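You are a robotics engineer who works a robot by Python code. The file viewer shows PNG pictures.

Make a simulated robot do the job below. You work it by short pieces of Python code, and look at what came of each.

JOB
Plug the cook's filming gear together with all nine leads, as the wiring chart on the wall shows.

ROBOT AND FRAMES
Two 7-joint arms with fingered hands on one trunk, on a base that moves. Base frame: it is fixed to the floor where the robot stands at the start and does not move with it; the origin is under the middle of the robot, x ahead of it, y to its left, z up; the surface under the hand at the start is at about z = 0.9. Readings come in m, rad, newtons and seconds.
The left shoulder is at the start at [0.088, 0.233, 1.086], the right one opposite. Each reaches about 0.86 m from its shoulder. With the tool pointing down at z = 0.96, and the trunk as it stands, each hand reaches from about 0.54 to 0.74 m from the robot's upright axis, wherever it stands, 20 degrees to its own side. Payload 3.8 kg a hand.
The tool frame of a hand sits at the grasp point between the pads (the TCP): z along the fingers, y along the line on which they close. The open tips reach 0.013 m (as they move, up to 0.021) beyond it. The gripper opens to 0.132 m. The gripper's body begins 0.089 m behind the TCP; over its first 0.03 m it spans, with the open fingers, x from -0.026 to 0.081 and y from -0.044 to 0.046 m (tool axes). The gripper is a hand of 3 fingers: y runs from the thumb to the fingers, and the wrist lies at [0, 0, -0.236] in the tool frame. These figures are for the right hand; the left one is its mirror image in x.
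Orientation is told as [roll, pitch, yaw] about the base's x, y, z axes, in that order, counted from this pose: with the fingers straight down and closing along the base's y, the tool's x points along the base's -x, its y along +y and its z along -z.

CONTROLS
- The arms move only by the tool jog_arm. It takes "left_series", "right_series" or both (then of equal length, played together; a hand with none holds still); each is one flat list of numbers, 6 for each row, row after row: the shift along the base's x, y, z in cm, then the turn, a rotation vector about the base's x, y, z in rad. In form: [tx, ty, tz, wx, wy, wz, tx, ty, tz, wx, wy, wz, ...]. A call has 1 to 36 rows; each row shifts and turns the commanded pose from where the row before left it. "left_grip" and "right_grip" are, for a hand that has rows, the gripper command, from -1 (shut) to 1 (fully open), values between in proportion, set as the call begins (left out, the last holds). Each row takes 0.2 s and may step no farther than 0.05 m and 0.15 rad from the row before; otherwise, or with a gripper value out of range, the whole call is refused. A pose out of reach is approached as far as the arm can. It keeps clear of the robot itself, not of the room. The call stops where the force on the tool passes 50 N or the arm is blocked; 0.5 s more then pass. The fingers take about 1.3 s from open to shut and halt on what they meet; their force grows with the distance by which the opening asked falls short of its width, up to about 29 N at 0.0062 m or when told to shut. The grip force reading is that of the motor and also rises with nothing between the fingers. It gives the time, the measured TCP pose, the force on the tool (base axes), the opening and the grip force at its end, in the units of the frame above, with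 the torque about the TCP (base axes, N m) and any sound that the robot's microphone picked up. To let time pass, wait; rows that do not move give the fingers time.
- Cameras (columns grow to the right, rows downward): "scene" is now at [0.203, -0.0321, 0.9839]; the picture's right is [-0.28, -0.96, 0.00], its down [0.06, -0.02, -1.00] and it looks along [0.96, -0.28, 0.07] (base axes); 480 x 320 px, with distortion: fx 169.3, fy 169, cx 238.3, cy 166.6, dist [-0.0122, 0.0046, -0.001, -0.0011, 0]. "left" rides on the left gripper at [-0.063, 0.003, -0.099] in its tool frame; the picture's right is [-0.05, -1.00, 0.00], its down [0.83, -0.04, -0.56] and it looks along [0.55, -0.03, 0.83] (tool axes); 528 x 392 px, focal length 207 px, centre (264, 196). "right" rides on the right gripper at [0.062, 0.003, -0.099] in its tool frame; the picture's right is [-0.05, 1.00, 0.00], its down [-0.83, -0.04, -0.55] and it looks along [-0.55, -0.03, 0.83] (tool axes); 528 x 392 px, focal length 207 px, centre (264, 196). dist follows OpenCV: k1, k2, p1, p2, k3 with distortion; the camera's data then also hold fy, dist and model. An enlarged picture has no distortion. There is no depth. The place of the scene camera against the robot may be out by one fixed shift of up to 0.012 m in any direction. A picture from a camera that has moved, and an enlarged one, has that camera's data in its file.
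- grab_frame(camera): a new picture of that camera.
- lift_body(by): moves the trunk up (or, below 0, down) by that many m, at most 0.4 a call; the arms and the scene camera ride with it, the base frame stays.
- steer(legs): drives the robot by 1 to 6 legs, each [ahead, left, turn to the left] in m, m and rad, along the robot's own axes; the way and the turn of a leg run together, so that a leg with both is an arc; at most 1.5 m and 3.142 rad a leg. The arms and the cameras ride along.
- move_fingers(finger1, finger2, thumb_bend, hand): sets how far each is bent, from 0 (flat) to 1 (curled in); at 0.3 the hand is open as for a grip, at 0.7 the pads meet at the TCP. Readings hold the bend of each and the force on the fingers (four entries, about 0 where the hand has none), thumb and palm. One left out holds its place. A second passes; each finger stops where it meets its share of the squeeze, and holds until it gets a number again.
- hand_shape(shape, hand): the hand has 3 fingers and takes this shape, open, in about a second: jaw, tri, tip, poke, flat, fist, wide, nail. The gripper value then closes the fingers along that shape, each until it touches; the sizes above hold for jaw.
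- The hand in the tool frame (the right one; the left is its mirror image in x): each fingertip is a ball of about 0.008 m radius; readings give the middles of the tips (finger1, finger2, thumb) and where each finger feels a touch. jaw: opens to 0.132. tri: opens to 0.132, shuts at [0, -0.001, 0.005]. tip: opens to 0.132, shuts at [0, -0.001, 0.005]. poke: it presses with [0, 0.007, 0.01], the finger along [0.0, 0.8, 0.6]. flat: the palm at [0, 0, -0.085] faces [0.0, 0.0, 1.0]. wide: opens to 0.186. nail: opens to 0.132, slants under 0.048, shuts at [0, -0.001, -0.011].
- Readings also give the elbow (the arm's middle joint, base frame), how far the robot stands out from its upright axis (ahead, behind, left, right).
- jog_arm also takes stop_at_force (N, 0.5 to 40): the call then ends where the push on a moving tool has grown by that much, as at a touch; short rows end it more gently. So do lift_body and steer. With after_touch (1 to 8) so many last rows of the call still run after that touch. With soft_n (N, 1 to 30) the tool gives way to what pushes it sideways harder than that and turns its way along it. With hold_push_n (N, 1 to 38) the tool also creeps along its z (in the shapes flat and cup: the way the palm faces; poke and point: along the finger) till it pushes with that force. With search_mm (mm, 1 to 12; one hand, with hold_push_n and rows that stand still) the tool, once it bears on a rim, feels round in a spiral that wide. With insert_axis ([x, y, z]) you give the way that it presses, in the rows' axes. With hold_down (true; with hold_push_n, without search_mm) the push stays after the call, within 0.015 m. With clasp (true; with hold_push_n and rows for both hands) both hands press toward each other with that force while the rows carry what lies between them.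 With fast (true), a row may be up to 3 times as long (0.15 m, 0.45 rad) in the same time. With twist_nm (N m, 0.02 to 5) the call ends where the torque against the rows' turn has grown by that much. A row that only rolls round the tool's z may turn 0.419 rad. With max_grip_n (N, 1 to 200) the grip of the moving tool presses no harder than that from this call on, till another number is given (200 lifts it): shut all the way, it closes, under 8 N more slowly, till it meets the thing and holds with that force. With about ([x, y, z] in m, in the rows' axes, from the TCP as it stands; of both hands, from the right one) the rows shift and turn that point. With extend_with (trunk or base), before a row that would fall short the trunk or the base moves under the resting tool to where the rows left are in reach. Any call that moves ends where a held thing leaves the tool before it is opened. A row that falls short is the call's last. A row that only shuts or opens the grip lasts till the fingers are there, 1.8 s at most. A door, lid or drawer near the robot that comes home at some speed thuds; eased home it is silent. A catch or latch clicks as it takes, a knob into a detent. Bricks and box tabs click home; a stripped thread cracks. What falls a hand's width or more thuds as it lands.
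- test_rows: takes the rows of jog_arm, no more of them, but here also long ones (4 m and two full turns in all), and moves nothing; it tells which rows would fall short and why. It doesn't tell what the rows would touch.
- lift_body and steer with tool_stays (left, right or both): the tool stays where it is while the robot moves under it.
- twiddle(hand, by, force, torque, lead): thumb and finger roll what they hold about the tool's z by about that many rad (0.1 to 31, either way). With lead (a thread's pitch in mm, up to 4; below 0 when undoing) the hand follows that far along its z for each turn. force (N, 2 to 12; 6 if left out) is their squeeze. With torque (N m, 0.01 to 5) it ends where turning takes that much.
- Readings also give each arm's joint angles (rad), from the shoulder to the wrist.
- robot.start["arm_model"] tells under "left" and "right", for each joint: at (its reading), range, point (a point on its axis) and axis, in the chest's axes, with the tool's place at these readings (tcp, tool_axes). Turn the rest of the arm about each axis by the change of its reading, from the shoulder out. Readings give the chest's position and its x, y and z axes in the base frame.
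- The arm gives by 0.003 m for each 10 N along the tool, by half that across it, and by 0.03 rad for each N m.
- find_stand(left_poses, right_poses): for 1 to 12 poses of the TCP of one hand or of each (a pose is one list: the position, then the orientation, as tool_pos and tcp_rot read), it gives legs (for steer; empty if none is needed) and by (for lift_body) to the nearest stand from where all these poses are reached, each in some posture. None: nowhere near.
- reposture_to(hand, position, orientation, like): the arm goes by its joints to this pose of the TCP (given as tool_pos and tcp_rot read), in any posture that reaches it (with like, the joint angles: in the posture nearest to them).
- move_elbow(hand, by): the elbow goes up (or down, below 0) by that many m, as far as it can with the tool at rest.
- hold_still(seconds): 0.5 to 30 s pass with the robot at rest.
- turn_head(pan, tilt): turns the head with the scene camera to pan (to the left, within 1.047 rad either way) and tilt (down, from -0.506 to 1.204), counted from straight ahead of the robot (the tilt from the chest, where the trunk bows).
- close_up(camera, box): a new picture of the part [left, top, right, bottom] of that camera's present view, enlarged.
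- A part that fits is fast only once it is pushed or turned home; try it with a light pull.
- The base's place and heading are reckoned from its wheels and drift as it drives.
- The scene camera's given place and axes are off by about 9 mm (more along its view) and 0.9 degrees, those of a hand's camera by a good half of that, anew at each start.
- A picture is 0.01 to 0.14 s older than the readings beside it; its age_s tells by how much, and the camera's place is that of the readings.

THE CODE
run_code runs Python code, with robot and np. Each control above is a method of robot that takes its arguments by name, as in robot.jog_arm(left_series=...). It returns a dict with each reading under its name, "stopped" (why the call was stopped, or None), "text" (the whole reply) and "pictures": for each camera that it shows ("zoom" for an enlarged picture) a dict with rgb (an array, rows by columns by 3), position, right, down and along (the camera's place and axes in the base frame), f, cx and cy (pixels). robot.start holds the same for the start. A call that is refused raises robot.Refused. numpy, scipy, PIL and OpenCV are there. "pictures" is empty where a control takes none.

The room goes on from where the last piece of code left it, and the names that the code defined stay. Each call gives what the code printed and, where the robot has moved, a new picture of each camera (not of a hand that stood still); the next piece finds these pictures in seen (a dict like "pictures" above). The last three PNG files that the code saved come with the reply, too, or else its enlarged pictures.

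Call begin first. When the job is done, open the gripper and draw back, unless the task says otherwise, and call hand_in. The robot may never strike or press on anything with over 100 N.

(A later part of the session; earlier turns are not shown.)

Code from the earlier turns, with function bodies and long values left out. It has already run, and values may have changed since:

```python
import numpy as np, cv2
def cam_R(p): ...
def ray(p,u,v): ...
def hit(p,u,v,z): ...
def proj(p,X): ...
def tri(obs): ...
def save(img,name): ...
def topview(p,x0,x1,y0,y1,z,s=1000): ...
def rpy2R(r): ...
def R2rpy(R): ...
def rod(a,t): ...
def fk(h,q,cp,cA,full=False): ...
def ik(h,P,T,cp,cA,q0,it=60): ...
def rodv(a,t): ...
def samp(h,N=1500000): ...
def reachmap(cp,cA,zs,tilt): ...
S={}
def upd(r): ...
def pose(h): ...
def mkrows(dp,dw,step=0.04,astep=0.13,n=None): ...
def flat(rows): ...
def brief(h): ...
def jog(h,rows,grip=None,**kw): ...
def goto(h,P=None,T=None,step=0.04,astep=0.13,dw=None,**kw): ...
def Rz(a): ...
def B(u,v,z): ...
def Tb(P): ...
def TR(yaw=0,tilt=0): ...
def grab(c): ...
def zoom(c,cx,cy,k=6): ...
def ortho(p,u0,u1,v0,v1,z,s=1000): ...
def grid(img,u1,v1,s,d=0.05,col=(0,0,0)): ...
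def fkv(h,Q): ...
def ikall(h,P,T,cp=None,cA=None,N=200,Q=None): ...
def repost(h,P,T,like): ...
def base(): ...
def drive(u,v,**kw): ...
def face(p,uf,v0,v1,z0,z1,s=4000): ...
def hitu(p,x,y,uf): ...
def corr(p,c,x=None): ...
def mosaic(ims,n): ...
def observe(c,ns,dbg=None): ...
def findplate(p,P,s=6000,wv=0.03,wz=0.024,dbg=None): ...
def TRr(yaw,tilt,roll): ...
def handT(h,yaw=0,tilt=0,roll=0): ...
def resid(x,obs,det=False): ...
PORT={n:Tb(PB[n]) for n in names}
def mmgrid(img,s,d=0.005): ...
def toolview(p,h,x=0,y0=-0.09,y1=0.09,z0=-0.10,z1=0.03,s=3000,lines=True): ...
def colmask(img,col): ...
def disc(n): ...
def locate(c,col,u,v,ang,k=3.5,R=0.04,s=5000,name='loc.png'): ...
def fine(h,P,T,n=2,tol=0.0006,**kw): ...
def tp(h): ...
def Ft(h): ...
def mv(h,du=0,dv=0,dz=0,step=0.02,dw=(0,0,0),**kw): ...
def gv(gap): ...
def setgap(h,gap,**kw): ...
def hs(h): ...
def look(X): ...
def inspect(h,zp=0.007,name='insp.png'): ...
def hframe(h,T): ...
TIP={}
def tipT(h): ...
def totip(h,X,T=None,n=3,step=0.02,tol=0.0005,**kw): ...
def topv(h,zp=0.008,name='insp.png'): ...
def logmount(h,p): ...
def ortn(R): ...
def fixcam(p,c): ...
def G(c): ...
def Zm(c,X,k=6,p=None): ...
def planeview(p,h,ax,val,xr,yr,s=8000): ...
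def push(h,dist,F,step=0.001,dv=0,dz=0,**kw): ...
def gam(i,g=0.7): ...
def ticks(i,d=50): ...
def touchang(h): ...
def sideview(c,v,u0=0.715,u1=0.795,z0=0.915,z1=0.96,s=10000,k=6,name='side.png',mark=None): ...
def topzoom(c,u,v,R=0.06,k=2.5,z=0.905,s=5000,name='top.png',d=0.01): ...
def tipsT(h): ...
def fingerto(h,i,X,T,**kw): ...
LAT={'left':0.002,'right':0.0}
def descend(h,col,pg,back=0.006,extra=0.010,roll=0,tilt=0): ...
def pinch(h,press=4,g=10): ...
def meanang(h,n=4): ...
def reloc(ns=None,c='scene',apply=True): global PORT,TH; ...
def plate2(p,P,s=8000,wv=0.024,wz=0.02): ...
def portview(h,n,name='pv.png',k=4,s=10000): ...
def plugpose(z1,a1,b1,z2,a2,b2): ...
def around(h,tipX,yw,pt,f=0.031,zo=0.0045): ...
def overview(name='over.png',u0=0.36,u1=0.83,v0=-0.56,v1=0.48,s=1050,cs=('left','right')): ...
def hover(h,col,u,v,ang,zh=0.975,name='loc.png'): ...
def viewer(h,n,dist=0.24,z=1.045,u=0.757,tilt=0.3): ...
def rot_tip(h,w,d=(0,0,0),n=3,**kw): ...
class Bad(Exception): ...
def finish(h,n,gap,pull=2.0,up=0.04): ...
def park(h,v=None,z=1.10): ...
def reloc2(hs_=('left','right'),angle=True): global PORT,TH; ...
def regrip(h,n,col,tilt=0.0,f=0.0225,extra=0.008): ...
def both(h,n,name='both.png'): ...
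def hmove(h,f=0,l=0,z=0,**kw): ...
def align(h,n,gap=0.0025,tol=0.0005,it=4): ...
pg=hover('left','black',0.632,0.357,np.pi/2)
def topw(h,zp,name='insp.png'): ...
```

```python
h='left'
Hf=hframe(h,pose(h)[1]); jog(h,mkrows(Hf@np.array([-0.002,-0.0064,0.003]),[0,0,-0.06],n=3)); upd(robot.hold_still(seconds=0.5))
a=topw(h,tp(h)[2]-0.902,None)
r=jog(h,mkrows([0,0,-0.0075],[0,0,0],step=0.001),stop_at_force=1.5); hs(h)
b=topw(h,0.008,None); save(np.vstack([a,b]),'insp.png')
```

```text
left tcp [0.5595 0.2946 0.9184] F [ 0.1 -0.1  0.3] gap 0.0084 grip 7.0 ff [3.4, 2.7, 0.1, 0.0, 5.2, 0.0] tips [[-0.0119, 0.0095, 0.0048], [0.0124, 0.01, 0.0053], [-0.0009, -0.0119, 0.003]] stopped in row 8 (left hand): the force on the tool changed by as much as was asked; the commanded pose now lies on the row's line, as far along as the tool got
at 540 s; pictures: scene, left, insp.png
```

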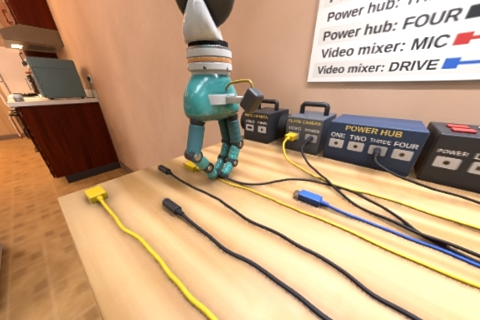

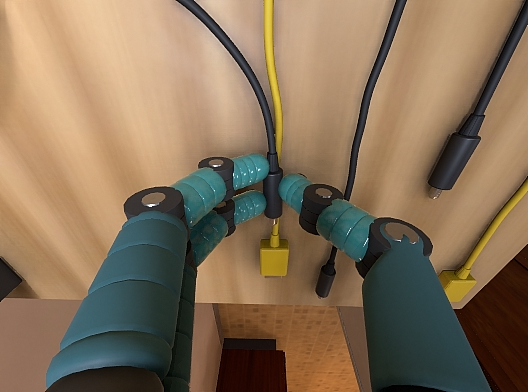

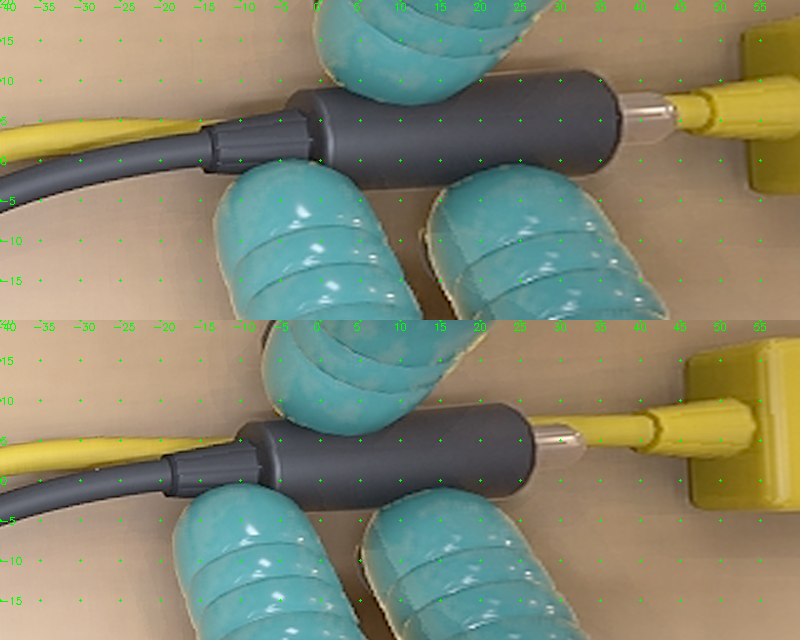

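```python
hmove(h,0,0.0012,-0.0005)
setgap(h,0.0135); hs(h); a=topw(h,0.008,None)
r=jog(h,mkrows([0,0,-0.007],[0,0,0],step=0.001),stop_at_force=2.5); hs(h); b=topw(h,0.005,None)
r=jog(h,[[0]*6],grip=-1,max_grip_n=12); hs(h)
mv(h,dz=0.02,step=0.008); print(meanang(h,4)); hs(h); c=topw(h,0.005,None); save(np.vstack([a,b,c]),'insp.png')
```

```text
left tcp [0.5578 0.2951 0.9177] F [ 0.3 -0.1  0.7] gap 0.0118 grip 0.1 ff [0.1, 0.0, 0.0, 0.0, 0.2, 0.0] tips [[-0.0126, 0.0116, 0.0048], [0.0118, 0.0134, 0.0047], [0.0006, -0.0152, 0.0039]] None
left tcp [0.5577 0.2951 0.914 ] F [0.1 0.3 0. ] gap 0.0134 grip 0.0 ff [0.1, 0.0, 0.1, 0.1, 0.1, 0.0] tips [[-0.0126, 0.0116, 0.0048], [0.0121, 0.0135, 0.0044], [0.0006, -0.0152, 0.0039]] stopped in row 6 (left hand): the force on the tool changed by as much as was asked; the commanded pose now lies on the row's line, as far along as the tool got
left tcp [0.5578 0.2952 0.9141] F [ 0.7  0.5 -0.7] gap 0.0084 grip 12.1 ff [2.1, 2.8, 0.1, 0.0, 4.6, 0.1] tips [[-0.0127, 0.01, 0.0044], [0.0116, 0.0094, 0.0047], [-0.0002, -0.0123, 0.005]] None
[20. -4. 15.]
left tcp [0.556 0.296 0.934] F [ 0.1 -0.3 -0.1] gap 0.0092 grip 12.3 ff [4.7, 5.2, 0.1, 0.1, 9.9, 0.0] tips [[-0.0119, 0.0098, 0.0046], [0.012, 0.011, 0.0044], [0.0003, -0.0116, 0.0026]] None
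at 547 s; pictures: scene, left, insp.png
```

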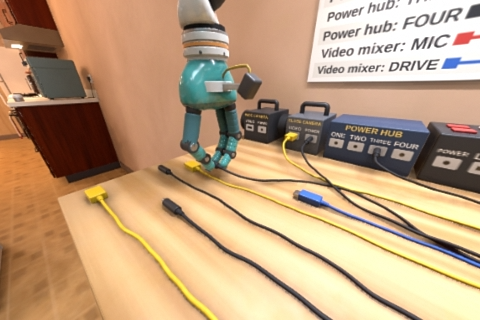

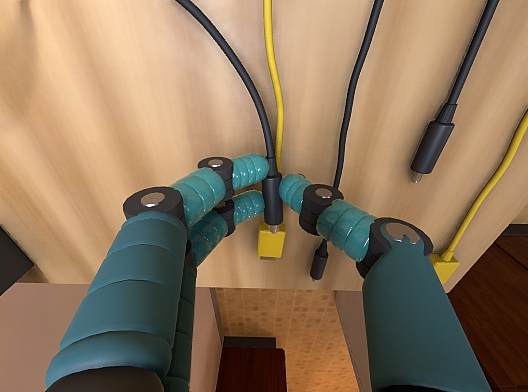

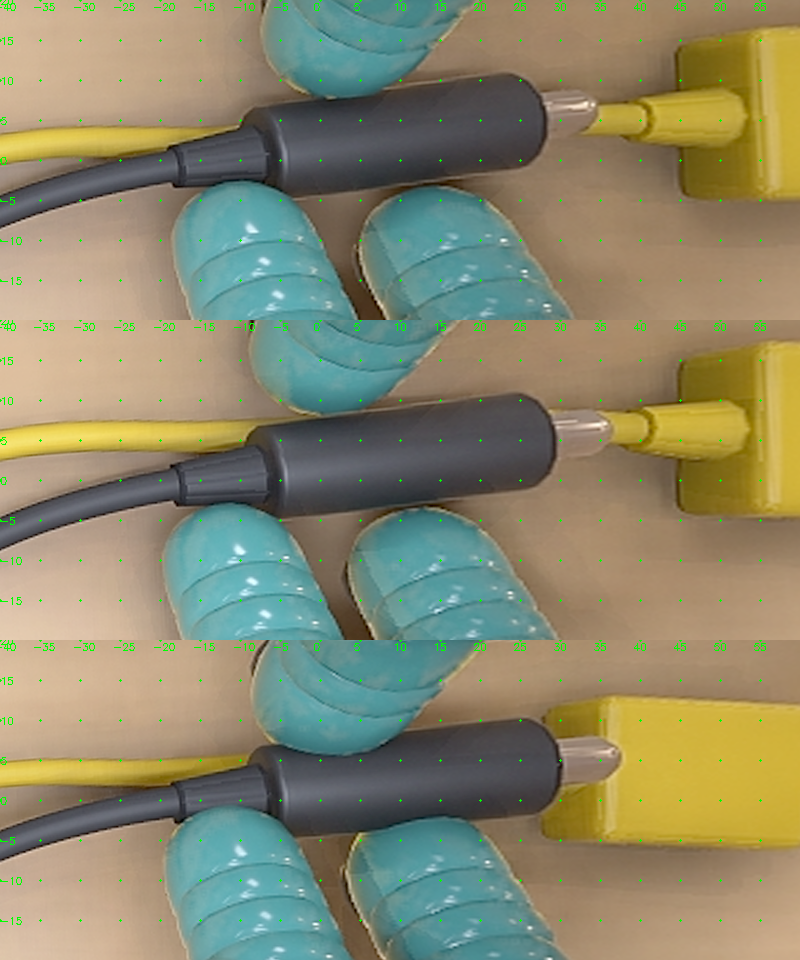

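```python
goto(h,B(0.5578,0.293,0.923),handT(h,1.52),step=0.005); upd(robot.hold_still(seconds=0.5)); hs(h)
a=topw(h,tp(h)[2]-0.902,None); b=topw(h,0.006,None); save(np.vstack([a,b]),'insp.png')
```

```text
left tcp [0.5589 0.2933 0.9233] F [-0.4  0.4 -0.2] gap 0.0092 grip 11.8 ff [4.6, 5.2, 0.0, 0.0, 10.1, 0.1] tips [[-0.0119, 0.0098, 0.0046], [0.012, 0.011, 0.0044], [0.0003, -0.0116, 0.0026]] None
at 549 s; pictures: scene, left, insp.png
```

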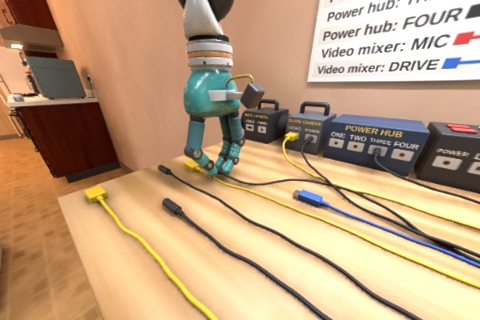

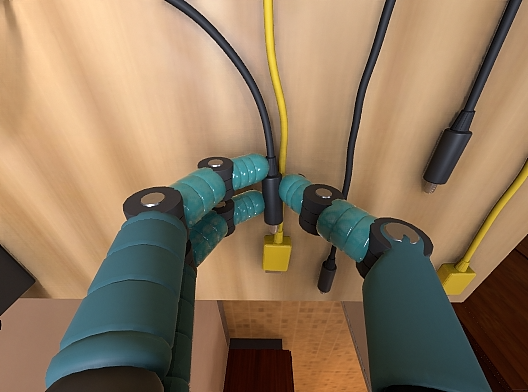

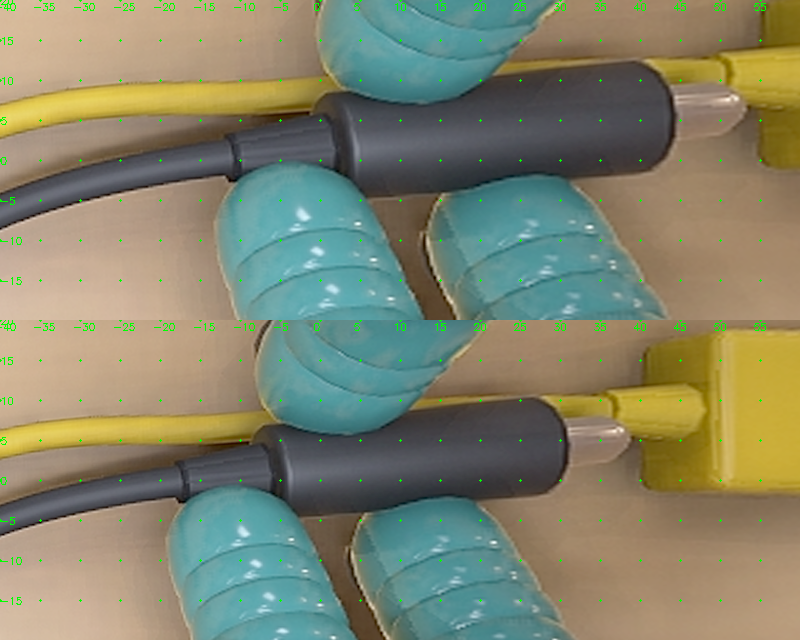

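```python
hmove(h,0,0.0066,0); upd(robot.hold_still(seconds=0.5)); a=topw(h,tp(h)[2]-0.902,None)
r=jog(h,mkrows([0,0,-0.004],[0,0,0],step=0.001),stop_at_force=1.5); hs(h)
r=jog(h,[[0]*6]*3,grip=-1,max_grip_n=2); hs(h)
r=jog(h,mkrows([0,0,-0.007],[0,0,0],step=0.001),stop_at_force=6); hs(h); b=topw(h,0.005,None)
r=jog(h,[[0]*6],grip=-1,max_grip_n=12); hs(h)
mv(h,dz=0.02,step=0.008); print(meanang(h,4)); hs(h); c=topw(h,0.005,None); save(np.vstack([a,b,c]),'insp.png')
```

```text
left tcp [0.5523 0.2937 0.9195] F [-0.2  0.5 -1. ] gap 0.0092 grip 12.3 ff [4.7, 5.2, 0.0, 0.0, 9.9, 0.0] tips [[-0.0119, 0.0098, 0.0046], [0.012, 0.011, 0.0044], [0.0003, -0.0116, 0.0026]] None
left tcp [0.5522 0.2937 0.9196] F [-0.2 -0.2 -0.3] gap 0.009 grip 2.1 ff [1.3, 1.3, 0.1, 0.1, 2.5, 0.0] tips [[-0.0114, 0.0109, 0.0049], [0.012, 0.011, 0.0044], [-0.0002, -0.0131, 0.0045]] None
left tcp [0.5528 0.2916 0.9145] F [ 0.4 -0.1  2.5] gap 0.0084 grip 2.1 ff [1.3, 1.1, 0.1, 0.1, 2.2, 0.0] tips [[-0.0114, 0.0109, 0.0049], [0.012, 0.011, 0.0044], [-0.0005, -0.0138, 0.0037]] stopped in row 7 (left hand): the force on the tool changed by as much as was asked; the commanded pose now lies on the row's line, as far along as the tool got
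left tcp [0.553  0.2925 0.9142] F [-0.3 -0.2  0.8] gap 0.008 grip 11.9 ff [5.0, 5.3, 0.0, 0.1, 10.2, 0.0] tips [[-0.0122, 0.0101, 0.0048], [0.012, 0.011, 0.0044], [0.0001, -0.0117, 0.0031]] None
[10.  4. 10.]
left tcp [0.5526 0.2916 0.935 ] F [-0.3  0.7  0.6] gap 0.0073 grip 12.1 ff [4.6, 5.6, 0.0, 0.1, 10.3, 0.0] tips [[-0.0122, 0.0101, 0.0048], [0.012, 0.011, 0.0044], [-0.0007, -0.0119, 0.0038]] None
at 558 s; pictures: scene, left, insp.png
```

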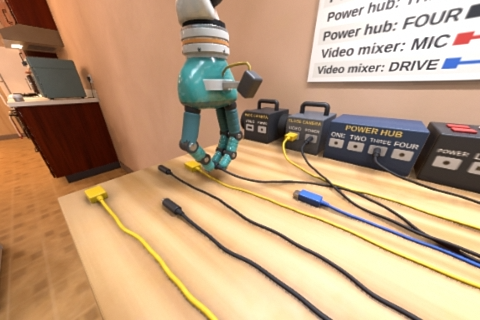

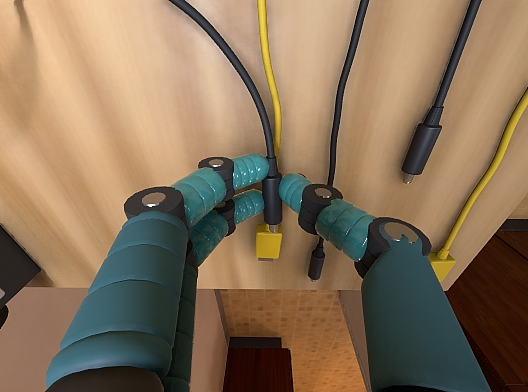

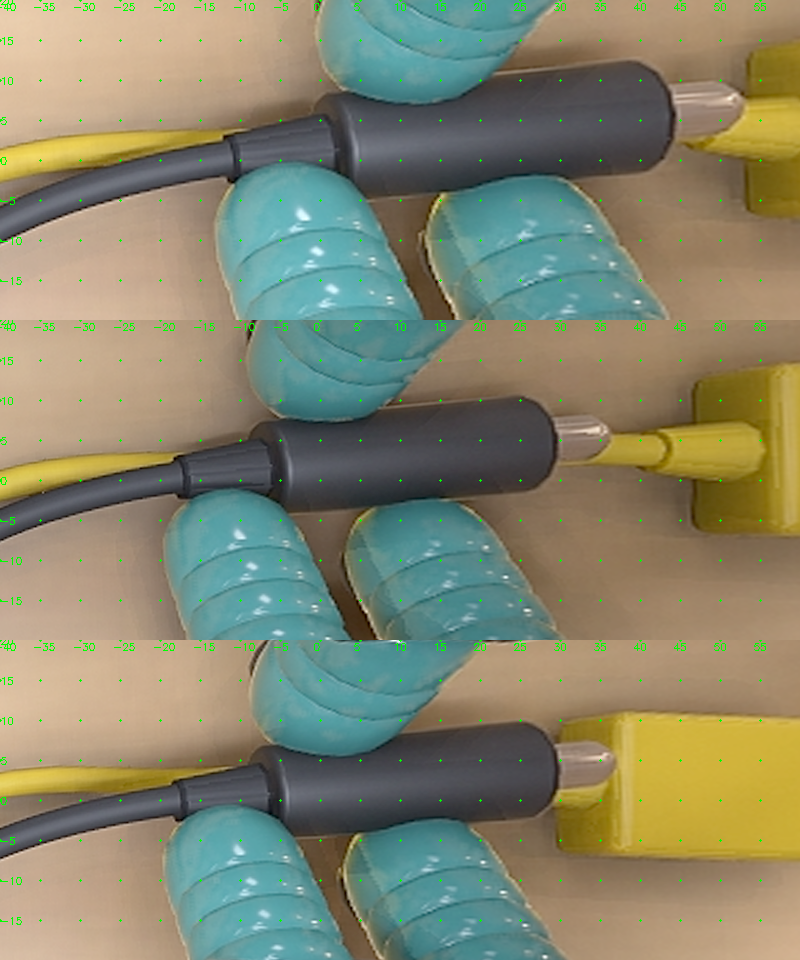

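```python
TIP['left']=dict(o=np.array([0.034,0.0045,0.0045]),T=handT('left',-0.09,0.0))
r=jog(h,[[0]*6],grip=-1,max_grip_n=15)
goto(h,B(0.60,0.33,0.965),handT(h,1.0),step=0.015,astep=0.08)
goto(h,B(0.68,0.345,0.965),handT(h,0.2),step=0.015,astep=0.08)
totip(h,PORT['WP']+[-0.02,0,0.006],n=1,step=0.01,astep=0.08)
viewer('right','WP',0.35)
totip(h,PORT['WP']+[-0.006,0,0],n=2,stop_at_force=3); print(meanang(h,3)); hs(h); d=both(h,'WP'); topv(h,0.005)
```

```text
[21.  9. 18.]
left tcp [0.7389 0.3467 0.9436] F [ 0.4  0.1 -0.1] gap 0.0072 grip 15.2 ff [5.6, 6.8, 0.0, 0.0, 12.5, 0.1] tips [[-0.0122, 0.0101, 0.0048], [0.012, 0.011, 0.0044], [-0.0001, -0.0118, 0.0034]] None
plate [0.7805 0.3451 0.9417] w 0.0275 hole-tip mm [ 6.7 -3.   3. ]
at 571 s; pictures: scene, right, left, both.png, insp.png
```

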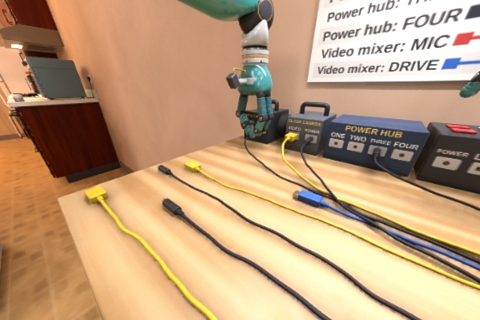

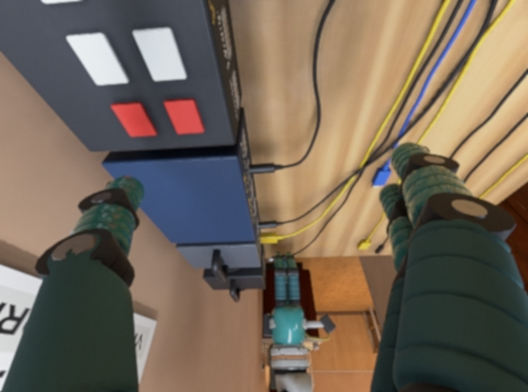

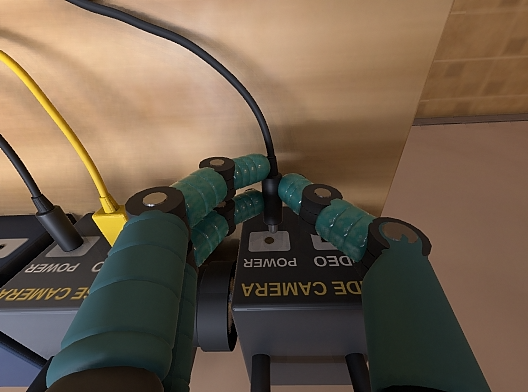

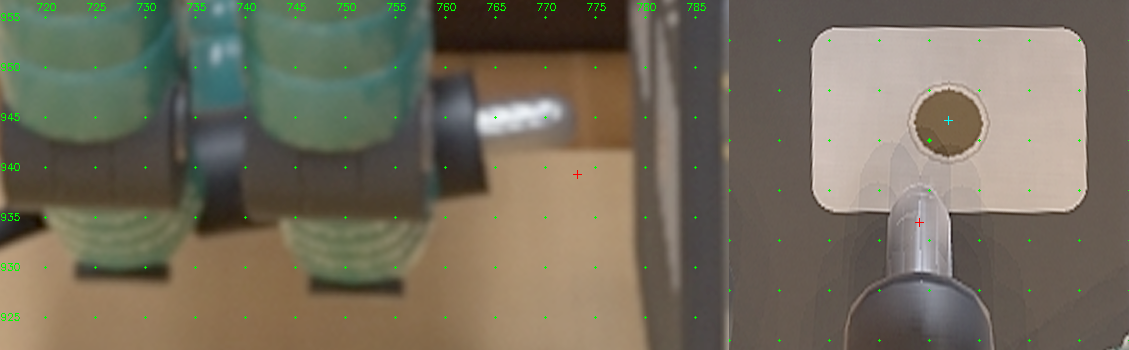

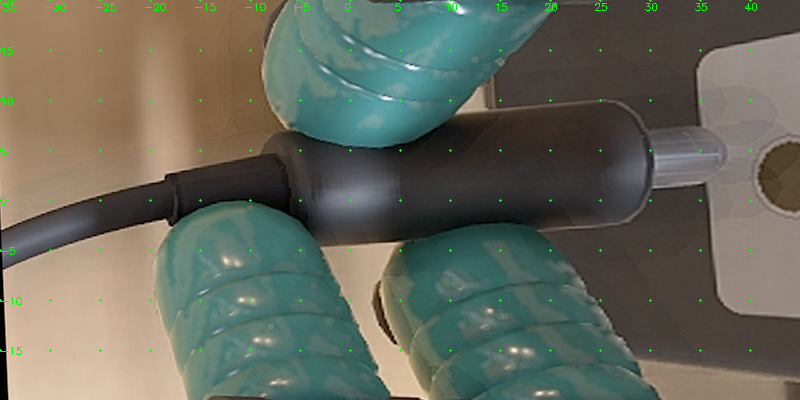

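```python
TIP['left']=dict(o=np.array([0.0335,0.0045,0.0012]),T=handT('left',-0.085,-0.11))
mv(h,-0.002,0,0)
totip(h,PORT['WP']+[-0.005,-0.002,0],n=1,stop_at_force=3); align(h,'WP',0.003); d=both(h,'WP'); print(meanang(h,3))
```

```text
plate [0.7805 0.3453 0.9426] w 0.0272 hole-tip mm [ 5.3 -0.3  3.8]
plate [0.7805 0.3453 0.9403] w 0.0278 hole-tip mm [ 4.5 -0.6 -1.5]
plate [0.7805 0.3454 0.9412] w 0.0274 hole-tip mm [1.1 0.7 0.9]
plate [0.7805 0.3455 0.941 ] w 0.0275 hole-tip mm [ 3.6 -0.3 -0.7]
plate [0.7805 0.3455 0.941 ] w 0.0275 hole-tip mm [ 3.6 -0.3 -0.7]
[19.  7. 14.]
at 578 s; pictures: scene, left, both.png
```

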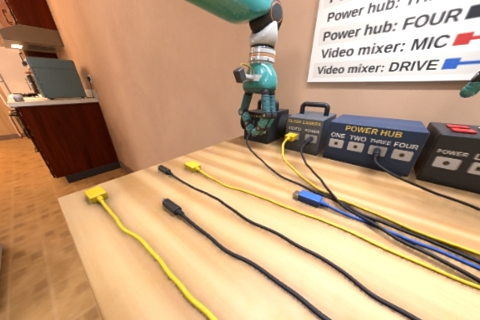

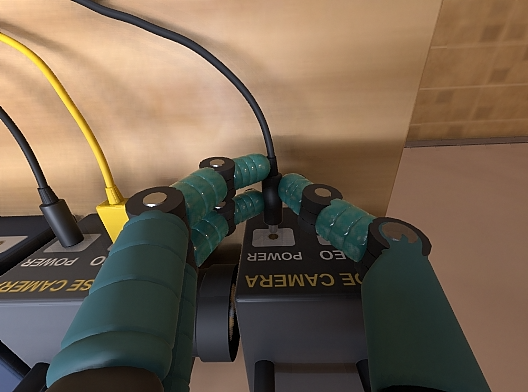

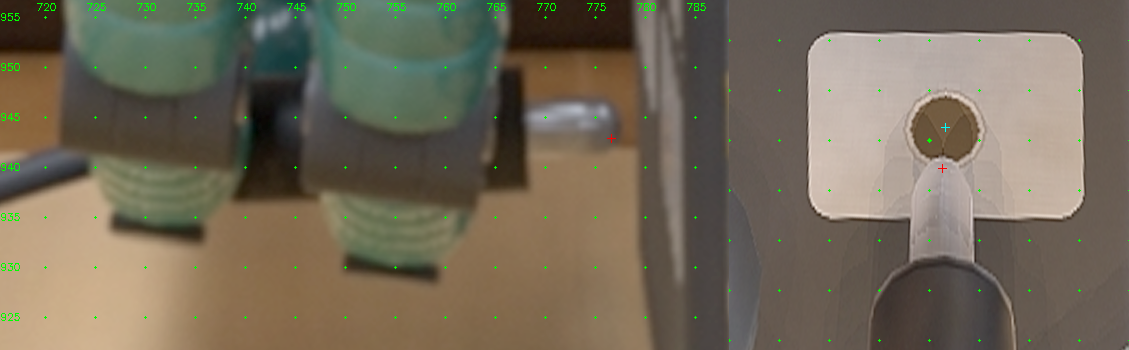

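```python
mv(h,0,-0.0002,0)
r=jog(h,[[0]*6],grip=-1,max_grip_n=20); hs(h)
r=push(h,0.017,16); print(touchang(h)); hs(h); d=both(h,'WP')
```

```text
left tcp [0.7432 0.3444 0.9476] F [ 0.5 -0.4  0.1] gap 0.0073 grip 20.0 ff [7.2, 8.5, 0.0, 0.0, 16.0, 0.0] tips [[-0.0107, 0.0087, 0.0048], [0.012, 0.011, 0.0044], [-0.0001, -0.0118, 0.0034]] None
moved [13.7 -0.2 -2.4] F [-9.   0.7  1. ] gap 0.0073  ['heard: snap']
[12.0, 9.0, 25.0]
left tcp [0.7569 0.3442 0.9452] F [-9.   0.7  1. ] gap 0.0073 grip 20.5 ff [8.5, 8.7, 0.0, 0.1, 17.2, 0.0] tips [[-0.0107, 0.0087, 0.0048], [0.012, 0.011, 0.0044], [-0.0002, -0.0107, 0.0028]] None
no plate; map-tip mm [-10.4   1.8  -0.5]
at 582 s; pictures: scene, left, both.png
```

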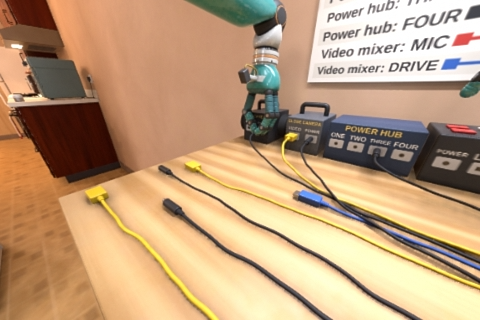

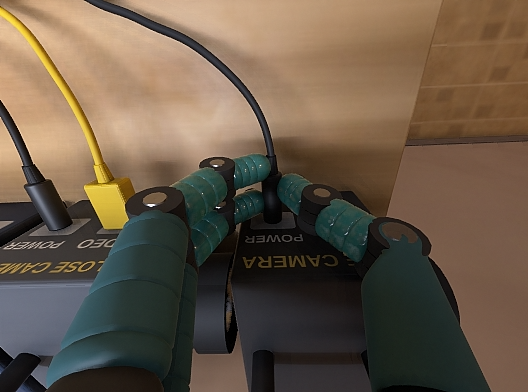

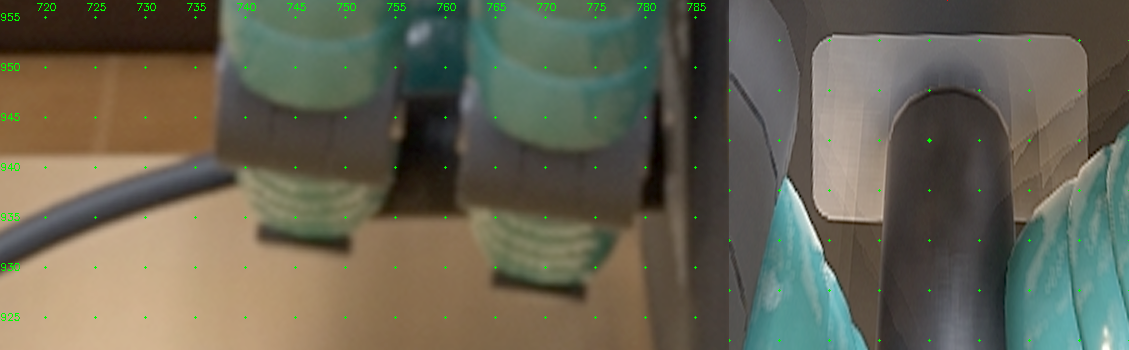

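```python
finish('left','WP',0.022)
park('left'); park('right')
def survey():
    b=base()
    goto('left',B(b[0]+0.47,b[1]+0.2,1.16),handT('left',0,-0.3)); goto('right',B(b[0]+0.47,b[1]-0.22,1.16),handT('right',0,-0.3)); upd(robot.hold_still(seconds=0.5)); overview(u0=0.38,u1=0.8)
survey(); upd(robot.turn_head(pan=0,tilt=0.5))
```

```text
-5.7  -4.8  -2.8  -1.4  1.6  3.4  [ 3.4  1.  -0.4]
left tcp [0.7569 0.3423 0.9458] F [-0.1  1.1 -0.3] gap 0.0236 grip 0.1 ff [0.0, 0.0, 0.0, 0.1, 0.0, 0.1] tips [[-0.0127, 0.0194, 0.0053], [0.0116, 0.0188, 0.0051], [-0.0004, -0.0194, 0.0042]] None
plate [0.7805 0.3449 0.9392] w 0.0279 hole-tip mm [ -5.5   0.4 -43.1]
at 602 s; pictures: scene, right, left, both.png, over.png
```

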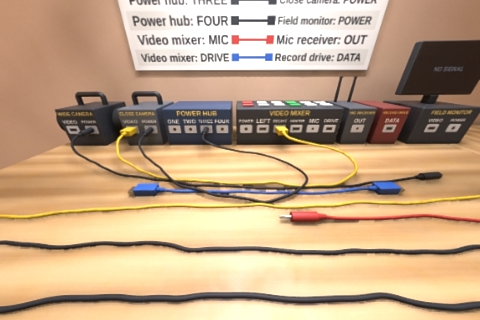

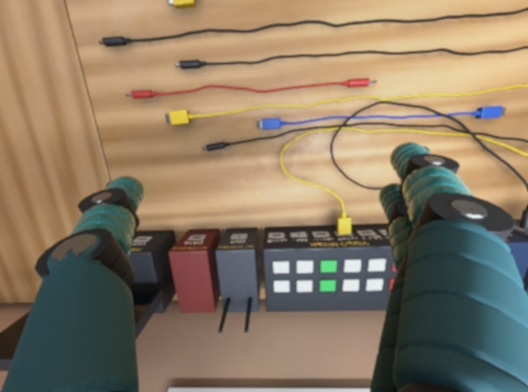

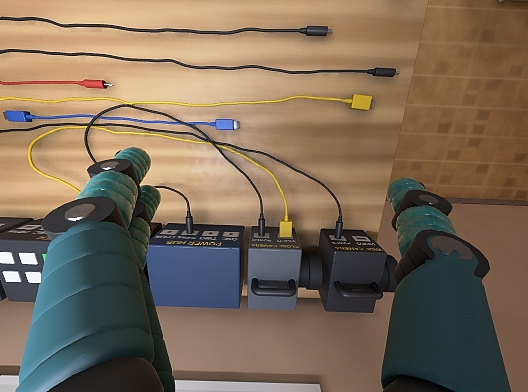

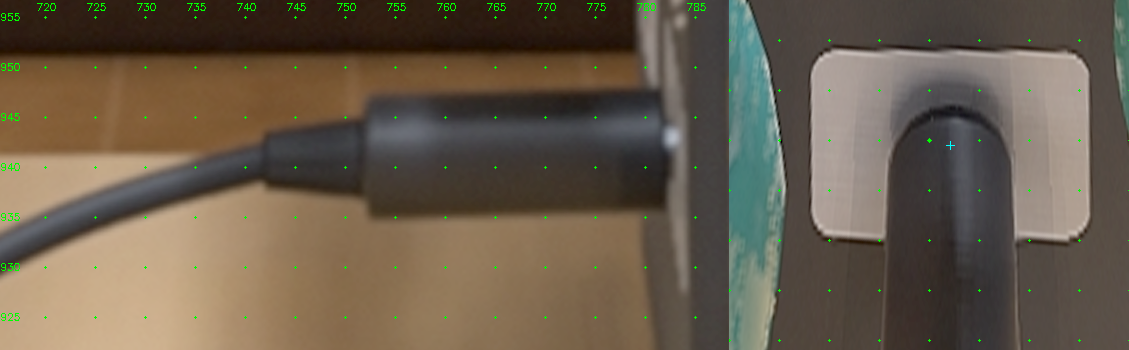

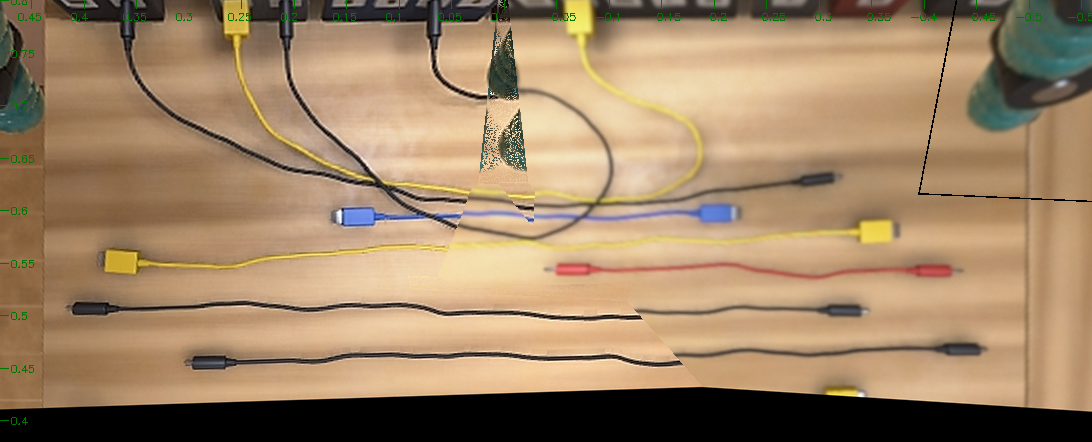

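```python
drive(0.168,0.178)
goto('left',B(0.68,0.40,1.06),handT('left',0)); goto('right',B(0.68,-0.17,1.05),handT('right',0)); upd(robot.hold_still(seconds=0.5)); reloc2()
upd(robot.turn_head(pan=-0.6,tilt=0.45))
pg=hover('right','black',0.63,-0.295,-1.45)
```

```text
base [0.1697 0.1856 0.0069] None
reloc2 ['WV', 'MMIC', 'MD', 'MM', 'OUT'] dTH 0.0024 off [ 0.0026 -0.0016  0.    ] res 0.0032 base [0.1701 0.1853 0.0044]
plug [ 0.6258 -0.294  -1.4481] size 0.0347 0.0105
at 612 s; pictures: scene, right, left, loc.png
```

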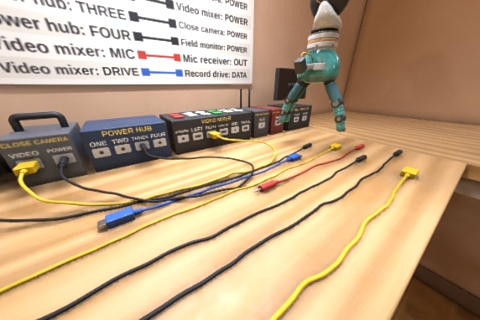

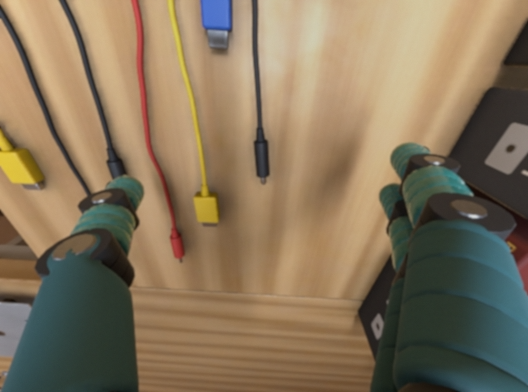

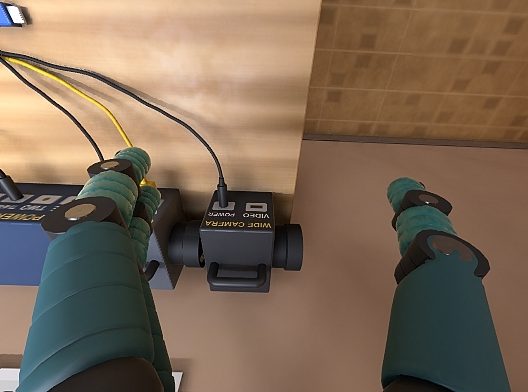

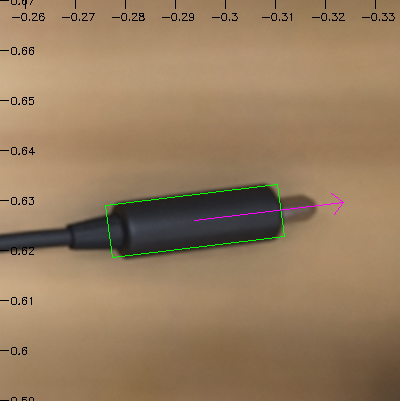

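```python
h='right'
descend(h,'black',pg,back=0.0055); pinch(h,4,10)
mv(h,dz=0.03,step=0.008); print(meanang(h,2)); hs(h)
def carry(h,wps,step=0.015,astep=0.08):
    for u,v,z,yw in wps:
        r=goto(h,B(u,v,z),handT(h,yw),step=step,astep=astep)
        f=np.linalg.norm(Ft(h))
        if r['stopped'] or S[h+'_finger forces'][4]<2 or f>3 or np.linalg.norm(tp(h)-[u,v,z])>0.008: hs(h); brief(h); raise Bad('carry')
        print('at',tp(h).round(3),'F',Ft(h).round(1),'gap',S[h+'_finger_gap'],touchang(h))
carry(h,[(0.67,-0.27,0.96,-0.5),(0.70,-0.20,0.97,0.5),(0.70,-0.08,0.975,1.3),(0.70,0.02,0.98,1.5)])
upd(robot.turn_head(pan=-0.45,tilt=0.4)); print(meanang(h,3))
```

```text
touch z 0.9148999999999999 True err [-0.0006 -0.0021]
right tcp [ 0.6261 -0.2905  0.9149] F [0.1 0.7 0.1] gap 0.0229 grip 0.1 ff [0.1, 0.2, 0.0, 0.0, 0.0, 0.0] tips [[0.0121, 0.0181, 0.0057], [-0.0118, 0.0186, 0.0044], [0.0002, -0.0191, 0.0038]] stopped in row 10 (right hand): the force on the tool changed by as much as was asked; the commanded pose now lies on the row's line, as far along as the tool got
pressed [ 0.6261 -0.2908  0.9149] [0.2 0.8 5.5]
right tcp [ 0.626  -0.2922  0.9147] F [-0.1  0.5  2.1] gap 0.0054 grip 10.3 ff [2.4, 3.6, 0.1, 0.1, 6.3, 0.0] tips [[0.012, 0.0112, 0.0057], [-0.0124, 0.0108, 0.0054], [-0.0009, -0.0132, 0.0046]] None
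[8.0, 40.0, 30.0]
[10. 28. 16.]
right tcp [ 0.6262 -0.2911  0.9439] F [ 0.  -0.7 -0.4] gap 0.0055 grip 10.4 ff [3.9, 4.7, 0.1, 0.1, 8.7, 0.0] tips [[0.012, 0.0112, 0.0057], [-0.0113, 0.0099, 0.0045], [0.0001, -0.0117, 0.0043]] None
at [ 0.67  -0.271  0.96 ] F [ 0.   0.9 -0.7] gap 0.0055 [15.0, 29.0, 16.0]
at [ 0.7  -0.2   0.97] F [ 0.1  0.  -0.1] gap 0.0054 [16.0, 26.0, 17.0]
at [ 0.702 -0.078  0.976] F [-0.3 -0.8 -0.5] gap 0.0054 [7.0, 26.0, 25.0]
at [0.698 0.019 0.98 ] F [ 0.   0.5 -0.5] gap 0.0054 [11.0, 26.0, 13.0]
[14. 26. 15.]
at 638 s; pictures: scene, right
```

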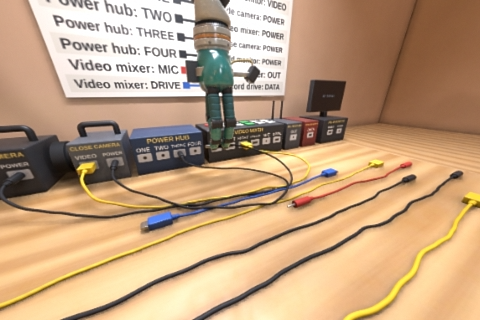

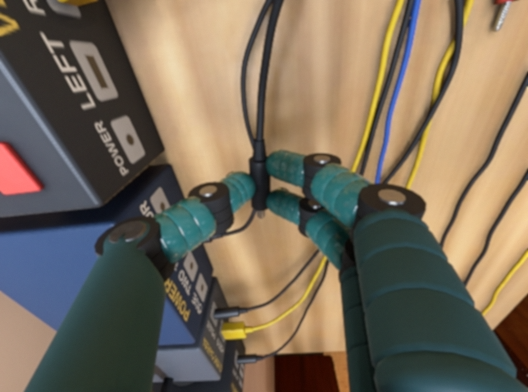

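```python
ZTOP=0.984
def station(h,v,yaw,dz,d=0.0035,roll=0.2,f=0.005,**kw):
    sg=np.sign(yaw); T=handT(h,yaw,0,-sg*roll); o=np.array([f,LAT[h],0.008])
    X=np.array([PORT['H2'][0]+d,v,ZTOP+0.006+dz]); fine(h,B(*X)-hframe(h,T)@o,T,**kw)
def edgeview(h,v,name='edge.png',s=8000):
    u=PORT['H2'][0]; p=Zm(h,B(u,v,ZTOP),2.0); R=0.022; Lv=0.05
    ims=[]
    for z in (ZTOP,Tb(p['tool'][0]+p['tool'][1][:,2]*0.007)[2]):
        img=gam(ortho(p,u-R,u+R,v-Lv,v+Lv,z,s))
        for a in np.arange(-0.02,0.0201,0.005):
            for b in np.arange(-0.05,0.0501,0.005): cv2.circle(img,(int(round((Lv-b)*s)),int(round((R-a)*s))),2 if abs(a)<1e-6 else 1,(0,255,0),-1)
        ims.append(img)
    save(np.vstack(ims),name)
carry(h,[(0.71,0.08,1.025,1.6)])
station(h,0.11,1.61,0.022,n=1); station(h,0.11,1.61,0.008,n=2,stop_at_force=2); upd(robot.hold_still(seconds=0.5)); hs(h); edgeview(h,0.11)
```

```text
at [0.713 0.082 1.025] F [ 0.4 -0.3 -1.3] gap 0.0054 [16.0, 20.0, 11.0]
right tcp [0.7827 0.1048 1.0058] F [-0.6  0.6 -1.3] gap 0.0054 grip 9.7 ff [3.8, 4.8, 0.1, 0.0, 8.6, 0.0] tips [[0.012, 0.0112, 0.0057], [-0.0113, 0.0099, 0.0045], [0.0001, -0.0117, 0.0043]] None
at 642 s; pictures: scene, right, edge.png
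```

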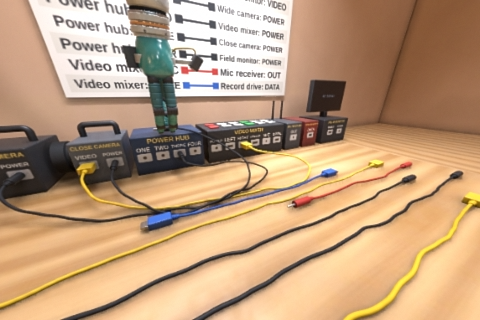

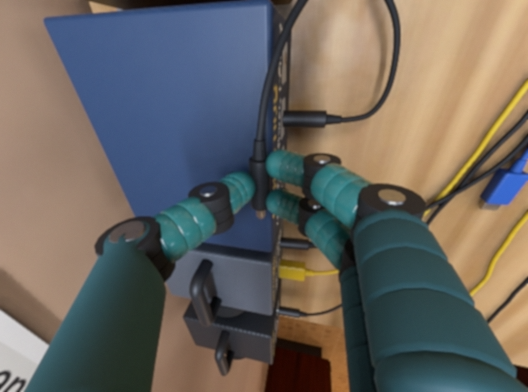

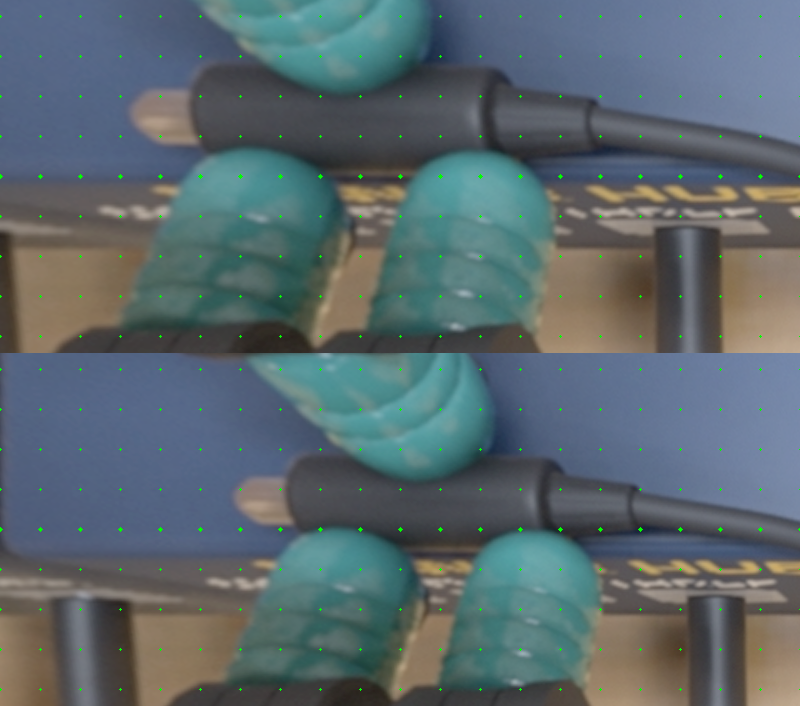

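```python
def reseat(h):
    r=jog(h,mkrows([0,0,-0.012],[0,0,0],step=0.001),stop_at_force=2.0); hs(h)
    if not r['stopped']: raise Bad('no touch')
    r=jog(h,[[0]*6]*3,grip=-1,max_grip_n=2); print('light',S[h+'_finger_gap'],S[h+'_finger forces'])
    r=jog(h,mkrows([0,0,-0.008],[0,0,0],step=0.001),stop_at_force=6); hs(h)
    r=jog(h,[[0]*6],grip=-1,max_grip_n=12)
    mv(h,dz=0.015,step=0.005); print(meanang(h,5)); hs(h)
reseat(h); topv(h,0.005)
```

```text
right tcp [0.7805 0.1054 0.9995] F [ 0.9 -0.   1. ] gap 0.0056 grip 10.1 ff [4.0, 4.7, 0.0, 0.1, 9.7, 0.1] tips [[0.012, 0.0112, 0.0057], [-0.0113, 0.0099, 0.0045], [0.0001, -0.0117, 0.0043]] stopped in row 8 (right hand): the force on the tool changed by as much as was asked; the commanded pose now lies on the row's line, as far along as the tool got
light 0.0047 [1.4, 1.8, 0.0, 0.0, 3.9, 0.0]
right tcp [0.7807 0.1059 0.9994] F [-0.1  0.3  2.4] gap 0.0057 grip 1.9 ff [1.4, 1.9, 0.1, 0.0, 3.9, 0.0] tips [[0.0126, 0.0121, 0.005], [-0.0113, 0.0099, 0.0045], [-0.0006, -0.0135, 0.0047]] stopped in row 6 (right hand): the force on the tool changed by as much as was asked; the commanded pose now lies on the row's line, as far along as the tool got
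[24. 23. 22.]
right tcp [0.78   0.105  1.0139] F [-1.   0.1  0.2] gap 0.0053 grip 12.3 ff [5.0, 5.7, 0.1, 0.0, 10.3, 0.0] tips [[0.0121, 0.0106, 0.005], [-0.0113, 0.0099, 0.0045], [0.0001, -0.0107, 0.004]] None
at 651 s; pictures: scene, right, insp.png
```

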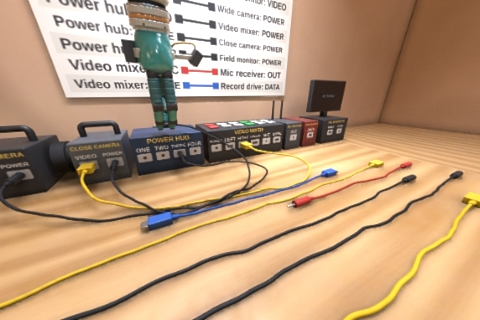

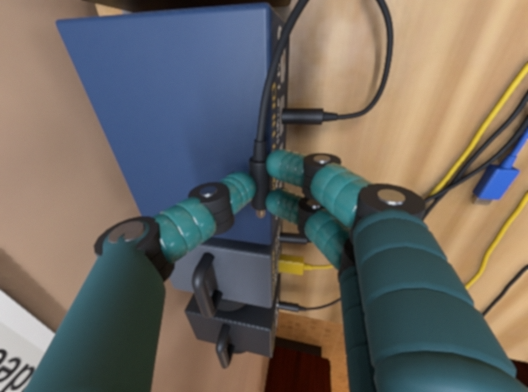

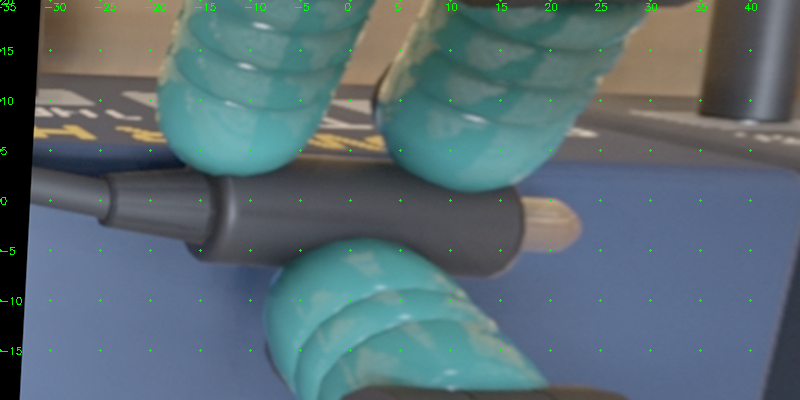

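```python
def reseat(h,df=0.0,du=0.0):
    r=jog(h,mkrows(B(du,0,-0.02),[0,0,0],step=0.0015),stop_at_force=2.0); hs(h)
    if not r['stopped']: raise Bad('no touch')
    setgap(h,0.0135,max_grip_n=12); a=topv(h,0.008)
    Hf=hframe(h,pose(h)[1])
    if df: jog(h,mkrows(Hf[:,0]*df,[0,0,0],step=0.002))
    r=jog(h,mkrows([0,0,-0.008],[0,0,0],step=0.001),stop_at_force=2.5); hs(h); b=topv(h,0.005)
    r=jog(h,[[0]*6],grip=-1,max_grip_n=12)
    mv(h,dz=0.012,step=0.005); print(meanang(h,5)); hs(h); c=topv(h,0.005); save(cv2.resize(np.vstack([a,b,c]),None,fx=0.7,fy=0.7),'insp.png')
mv(h,0.002,0,-0.006)
reseat(h,df=-0.004)
```

```text
right tcp [0.7834 0.1051 1.0006] F [-0.1 -0.3  0.7] gap 0.0032 grip 11.6 ff [5.0, 5.3, 0.0, 0.1, 11.2, 0.1] tips [[0.0121, 0.0105, 0.006], [-0.0113, 0.0099, 0.0045], [-0.0004, -0.0127, 0.0054]] stopped in row 9 (right hand): the force on the tool changed by as much as was asked; the commanded pose now lies on the row's line, as far along as the tool got
right tcp [0.7837 0.1014 0.9949] F [ 1.1 -0.5  0.5] gap 0.013 grip 0.0 ff [0.2, 0.0, 0.0, 0.1, 0.9, 0.0] tips [[0.0122, 0.0145, 0.0061], [-0.0116, 0.0131, 0.0046], [-0.0001, -0.0167, 0.004]] stopped in row 8 (right hand): the force on the tool changed by as much as was asked; the commanded pose now lies on the row's line, as far along as the tool got
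[ 9.  2. -8.]
right tcp [0.7833 0.1007 1.0083] F [-0.2 -0.3 -0.1] gap 0.0043 grip 12.1 ff [6.5, 6.1, 0.0, 0.0, 12.7, 0.1] tips [[0.0113, 0.0126, 0.0052], [-0.0112, 0.0108, 0.0047], [-0.0003, -0.0136, 0.0059]] None
at 663 s; pictures: scene, right, insp.png
```

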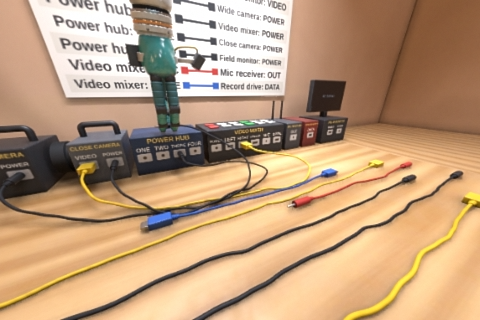

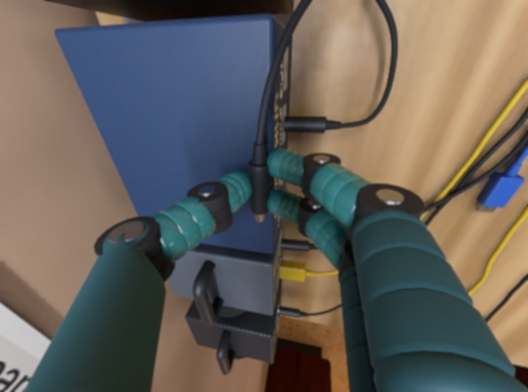

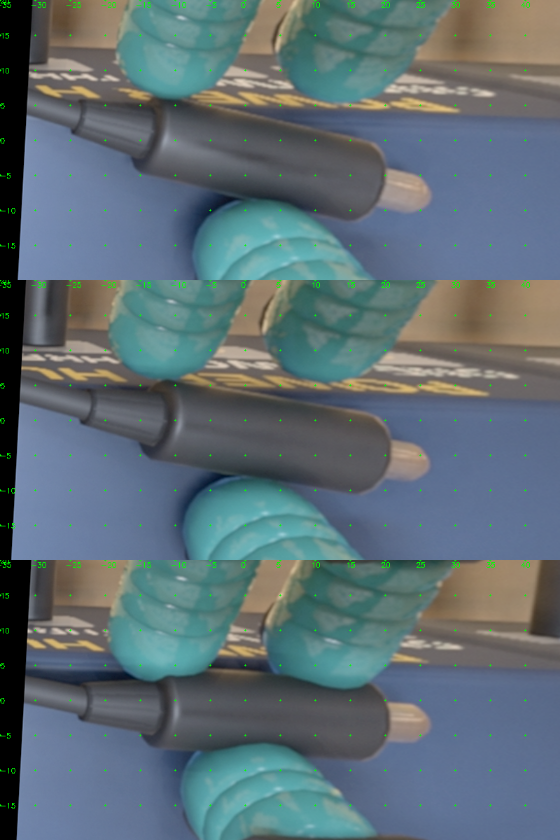

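```python
r=jog(h,mkrows(B(0.001,-0.004,-0.016),[0,0,0],step=0.0015),stop_at_force=2.0); hs(h)
setgap(h,0.0135,max_grip_n=12); print(S['right_bend'])
upd(robot.move_fingers(thumb_bend=0.61,hand=h)); hs(h); a=topv(h,0.005)
Hf=hframe(h,pose(h)[1]); jog(h,mkrows(Hf[:,0]*-0.006+[0,0,0.0005],[0,0,0],step=0.002)); b=topv(h,0.005)
save(cv2.resize(np.vstack([a,b]),None,fx=0.7,fy=0.7),'insp.png'); hs(h)
```

```text
right tcp [0.7859 0.0986 0.9972] F [-0.8  1.   1.2] gap 0.0047 grip 12.0 ff [6.6, 6.5, 0.0, 0.1, 13.7, 0.0] tips [[0.0113, 0.0126, 0.0052], [-0.0112, 0.0108, 0.0047], [-0.0003, -0.0136, 0.0059]] stopped in row 9 (right hand): the force on the tool changed by as much as was asked; the commanded pose now lies on the row's line, as far along as the tool got
[0.66, 0.66, 0.66]
right tcp [0.786  0.0988 0.9972] F [ 0.5  0.1 -0.4] gap 0.0251 grip 0.2 ff [0.1, 0.1, 0.1, 0.0, 0.0, 0.0] tips [[0.0123, 0.0153, 0.0048], [-0.0118, 0.0154, 0.0061], [-0.0001, -0.0238, 0.005]] None
right tcp [0.7843 0.0928 0.9966] F [ 0.2 -0.6  0.4] gap 0.0251 grip 0.0 ff [0.0, 0.1, 0.0, 0.0, 0.0, 0.0] tips [[0.0123, 0.0153, 0.0048], [-0.0118, 0.0154, 0.0061], [-0.0001, -0.0238, 0.005]] None
at 669 s; pictures: scene, right, insp.png
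```

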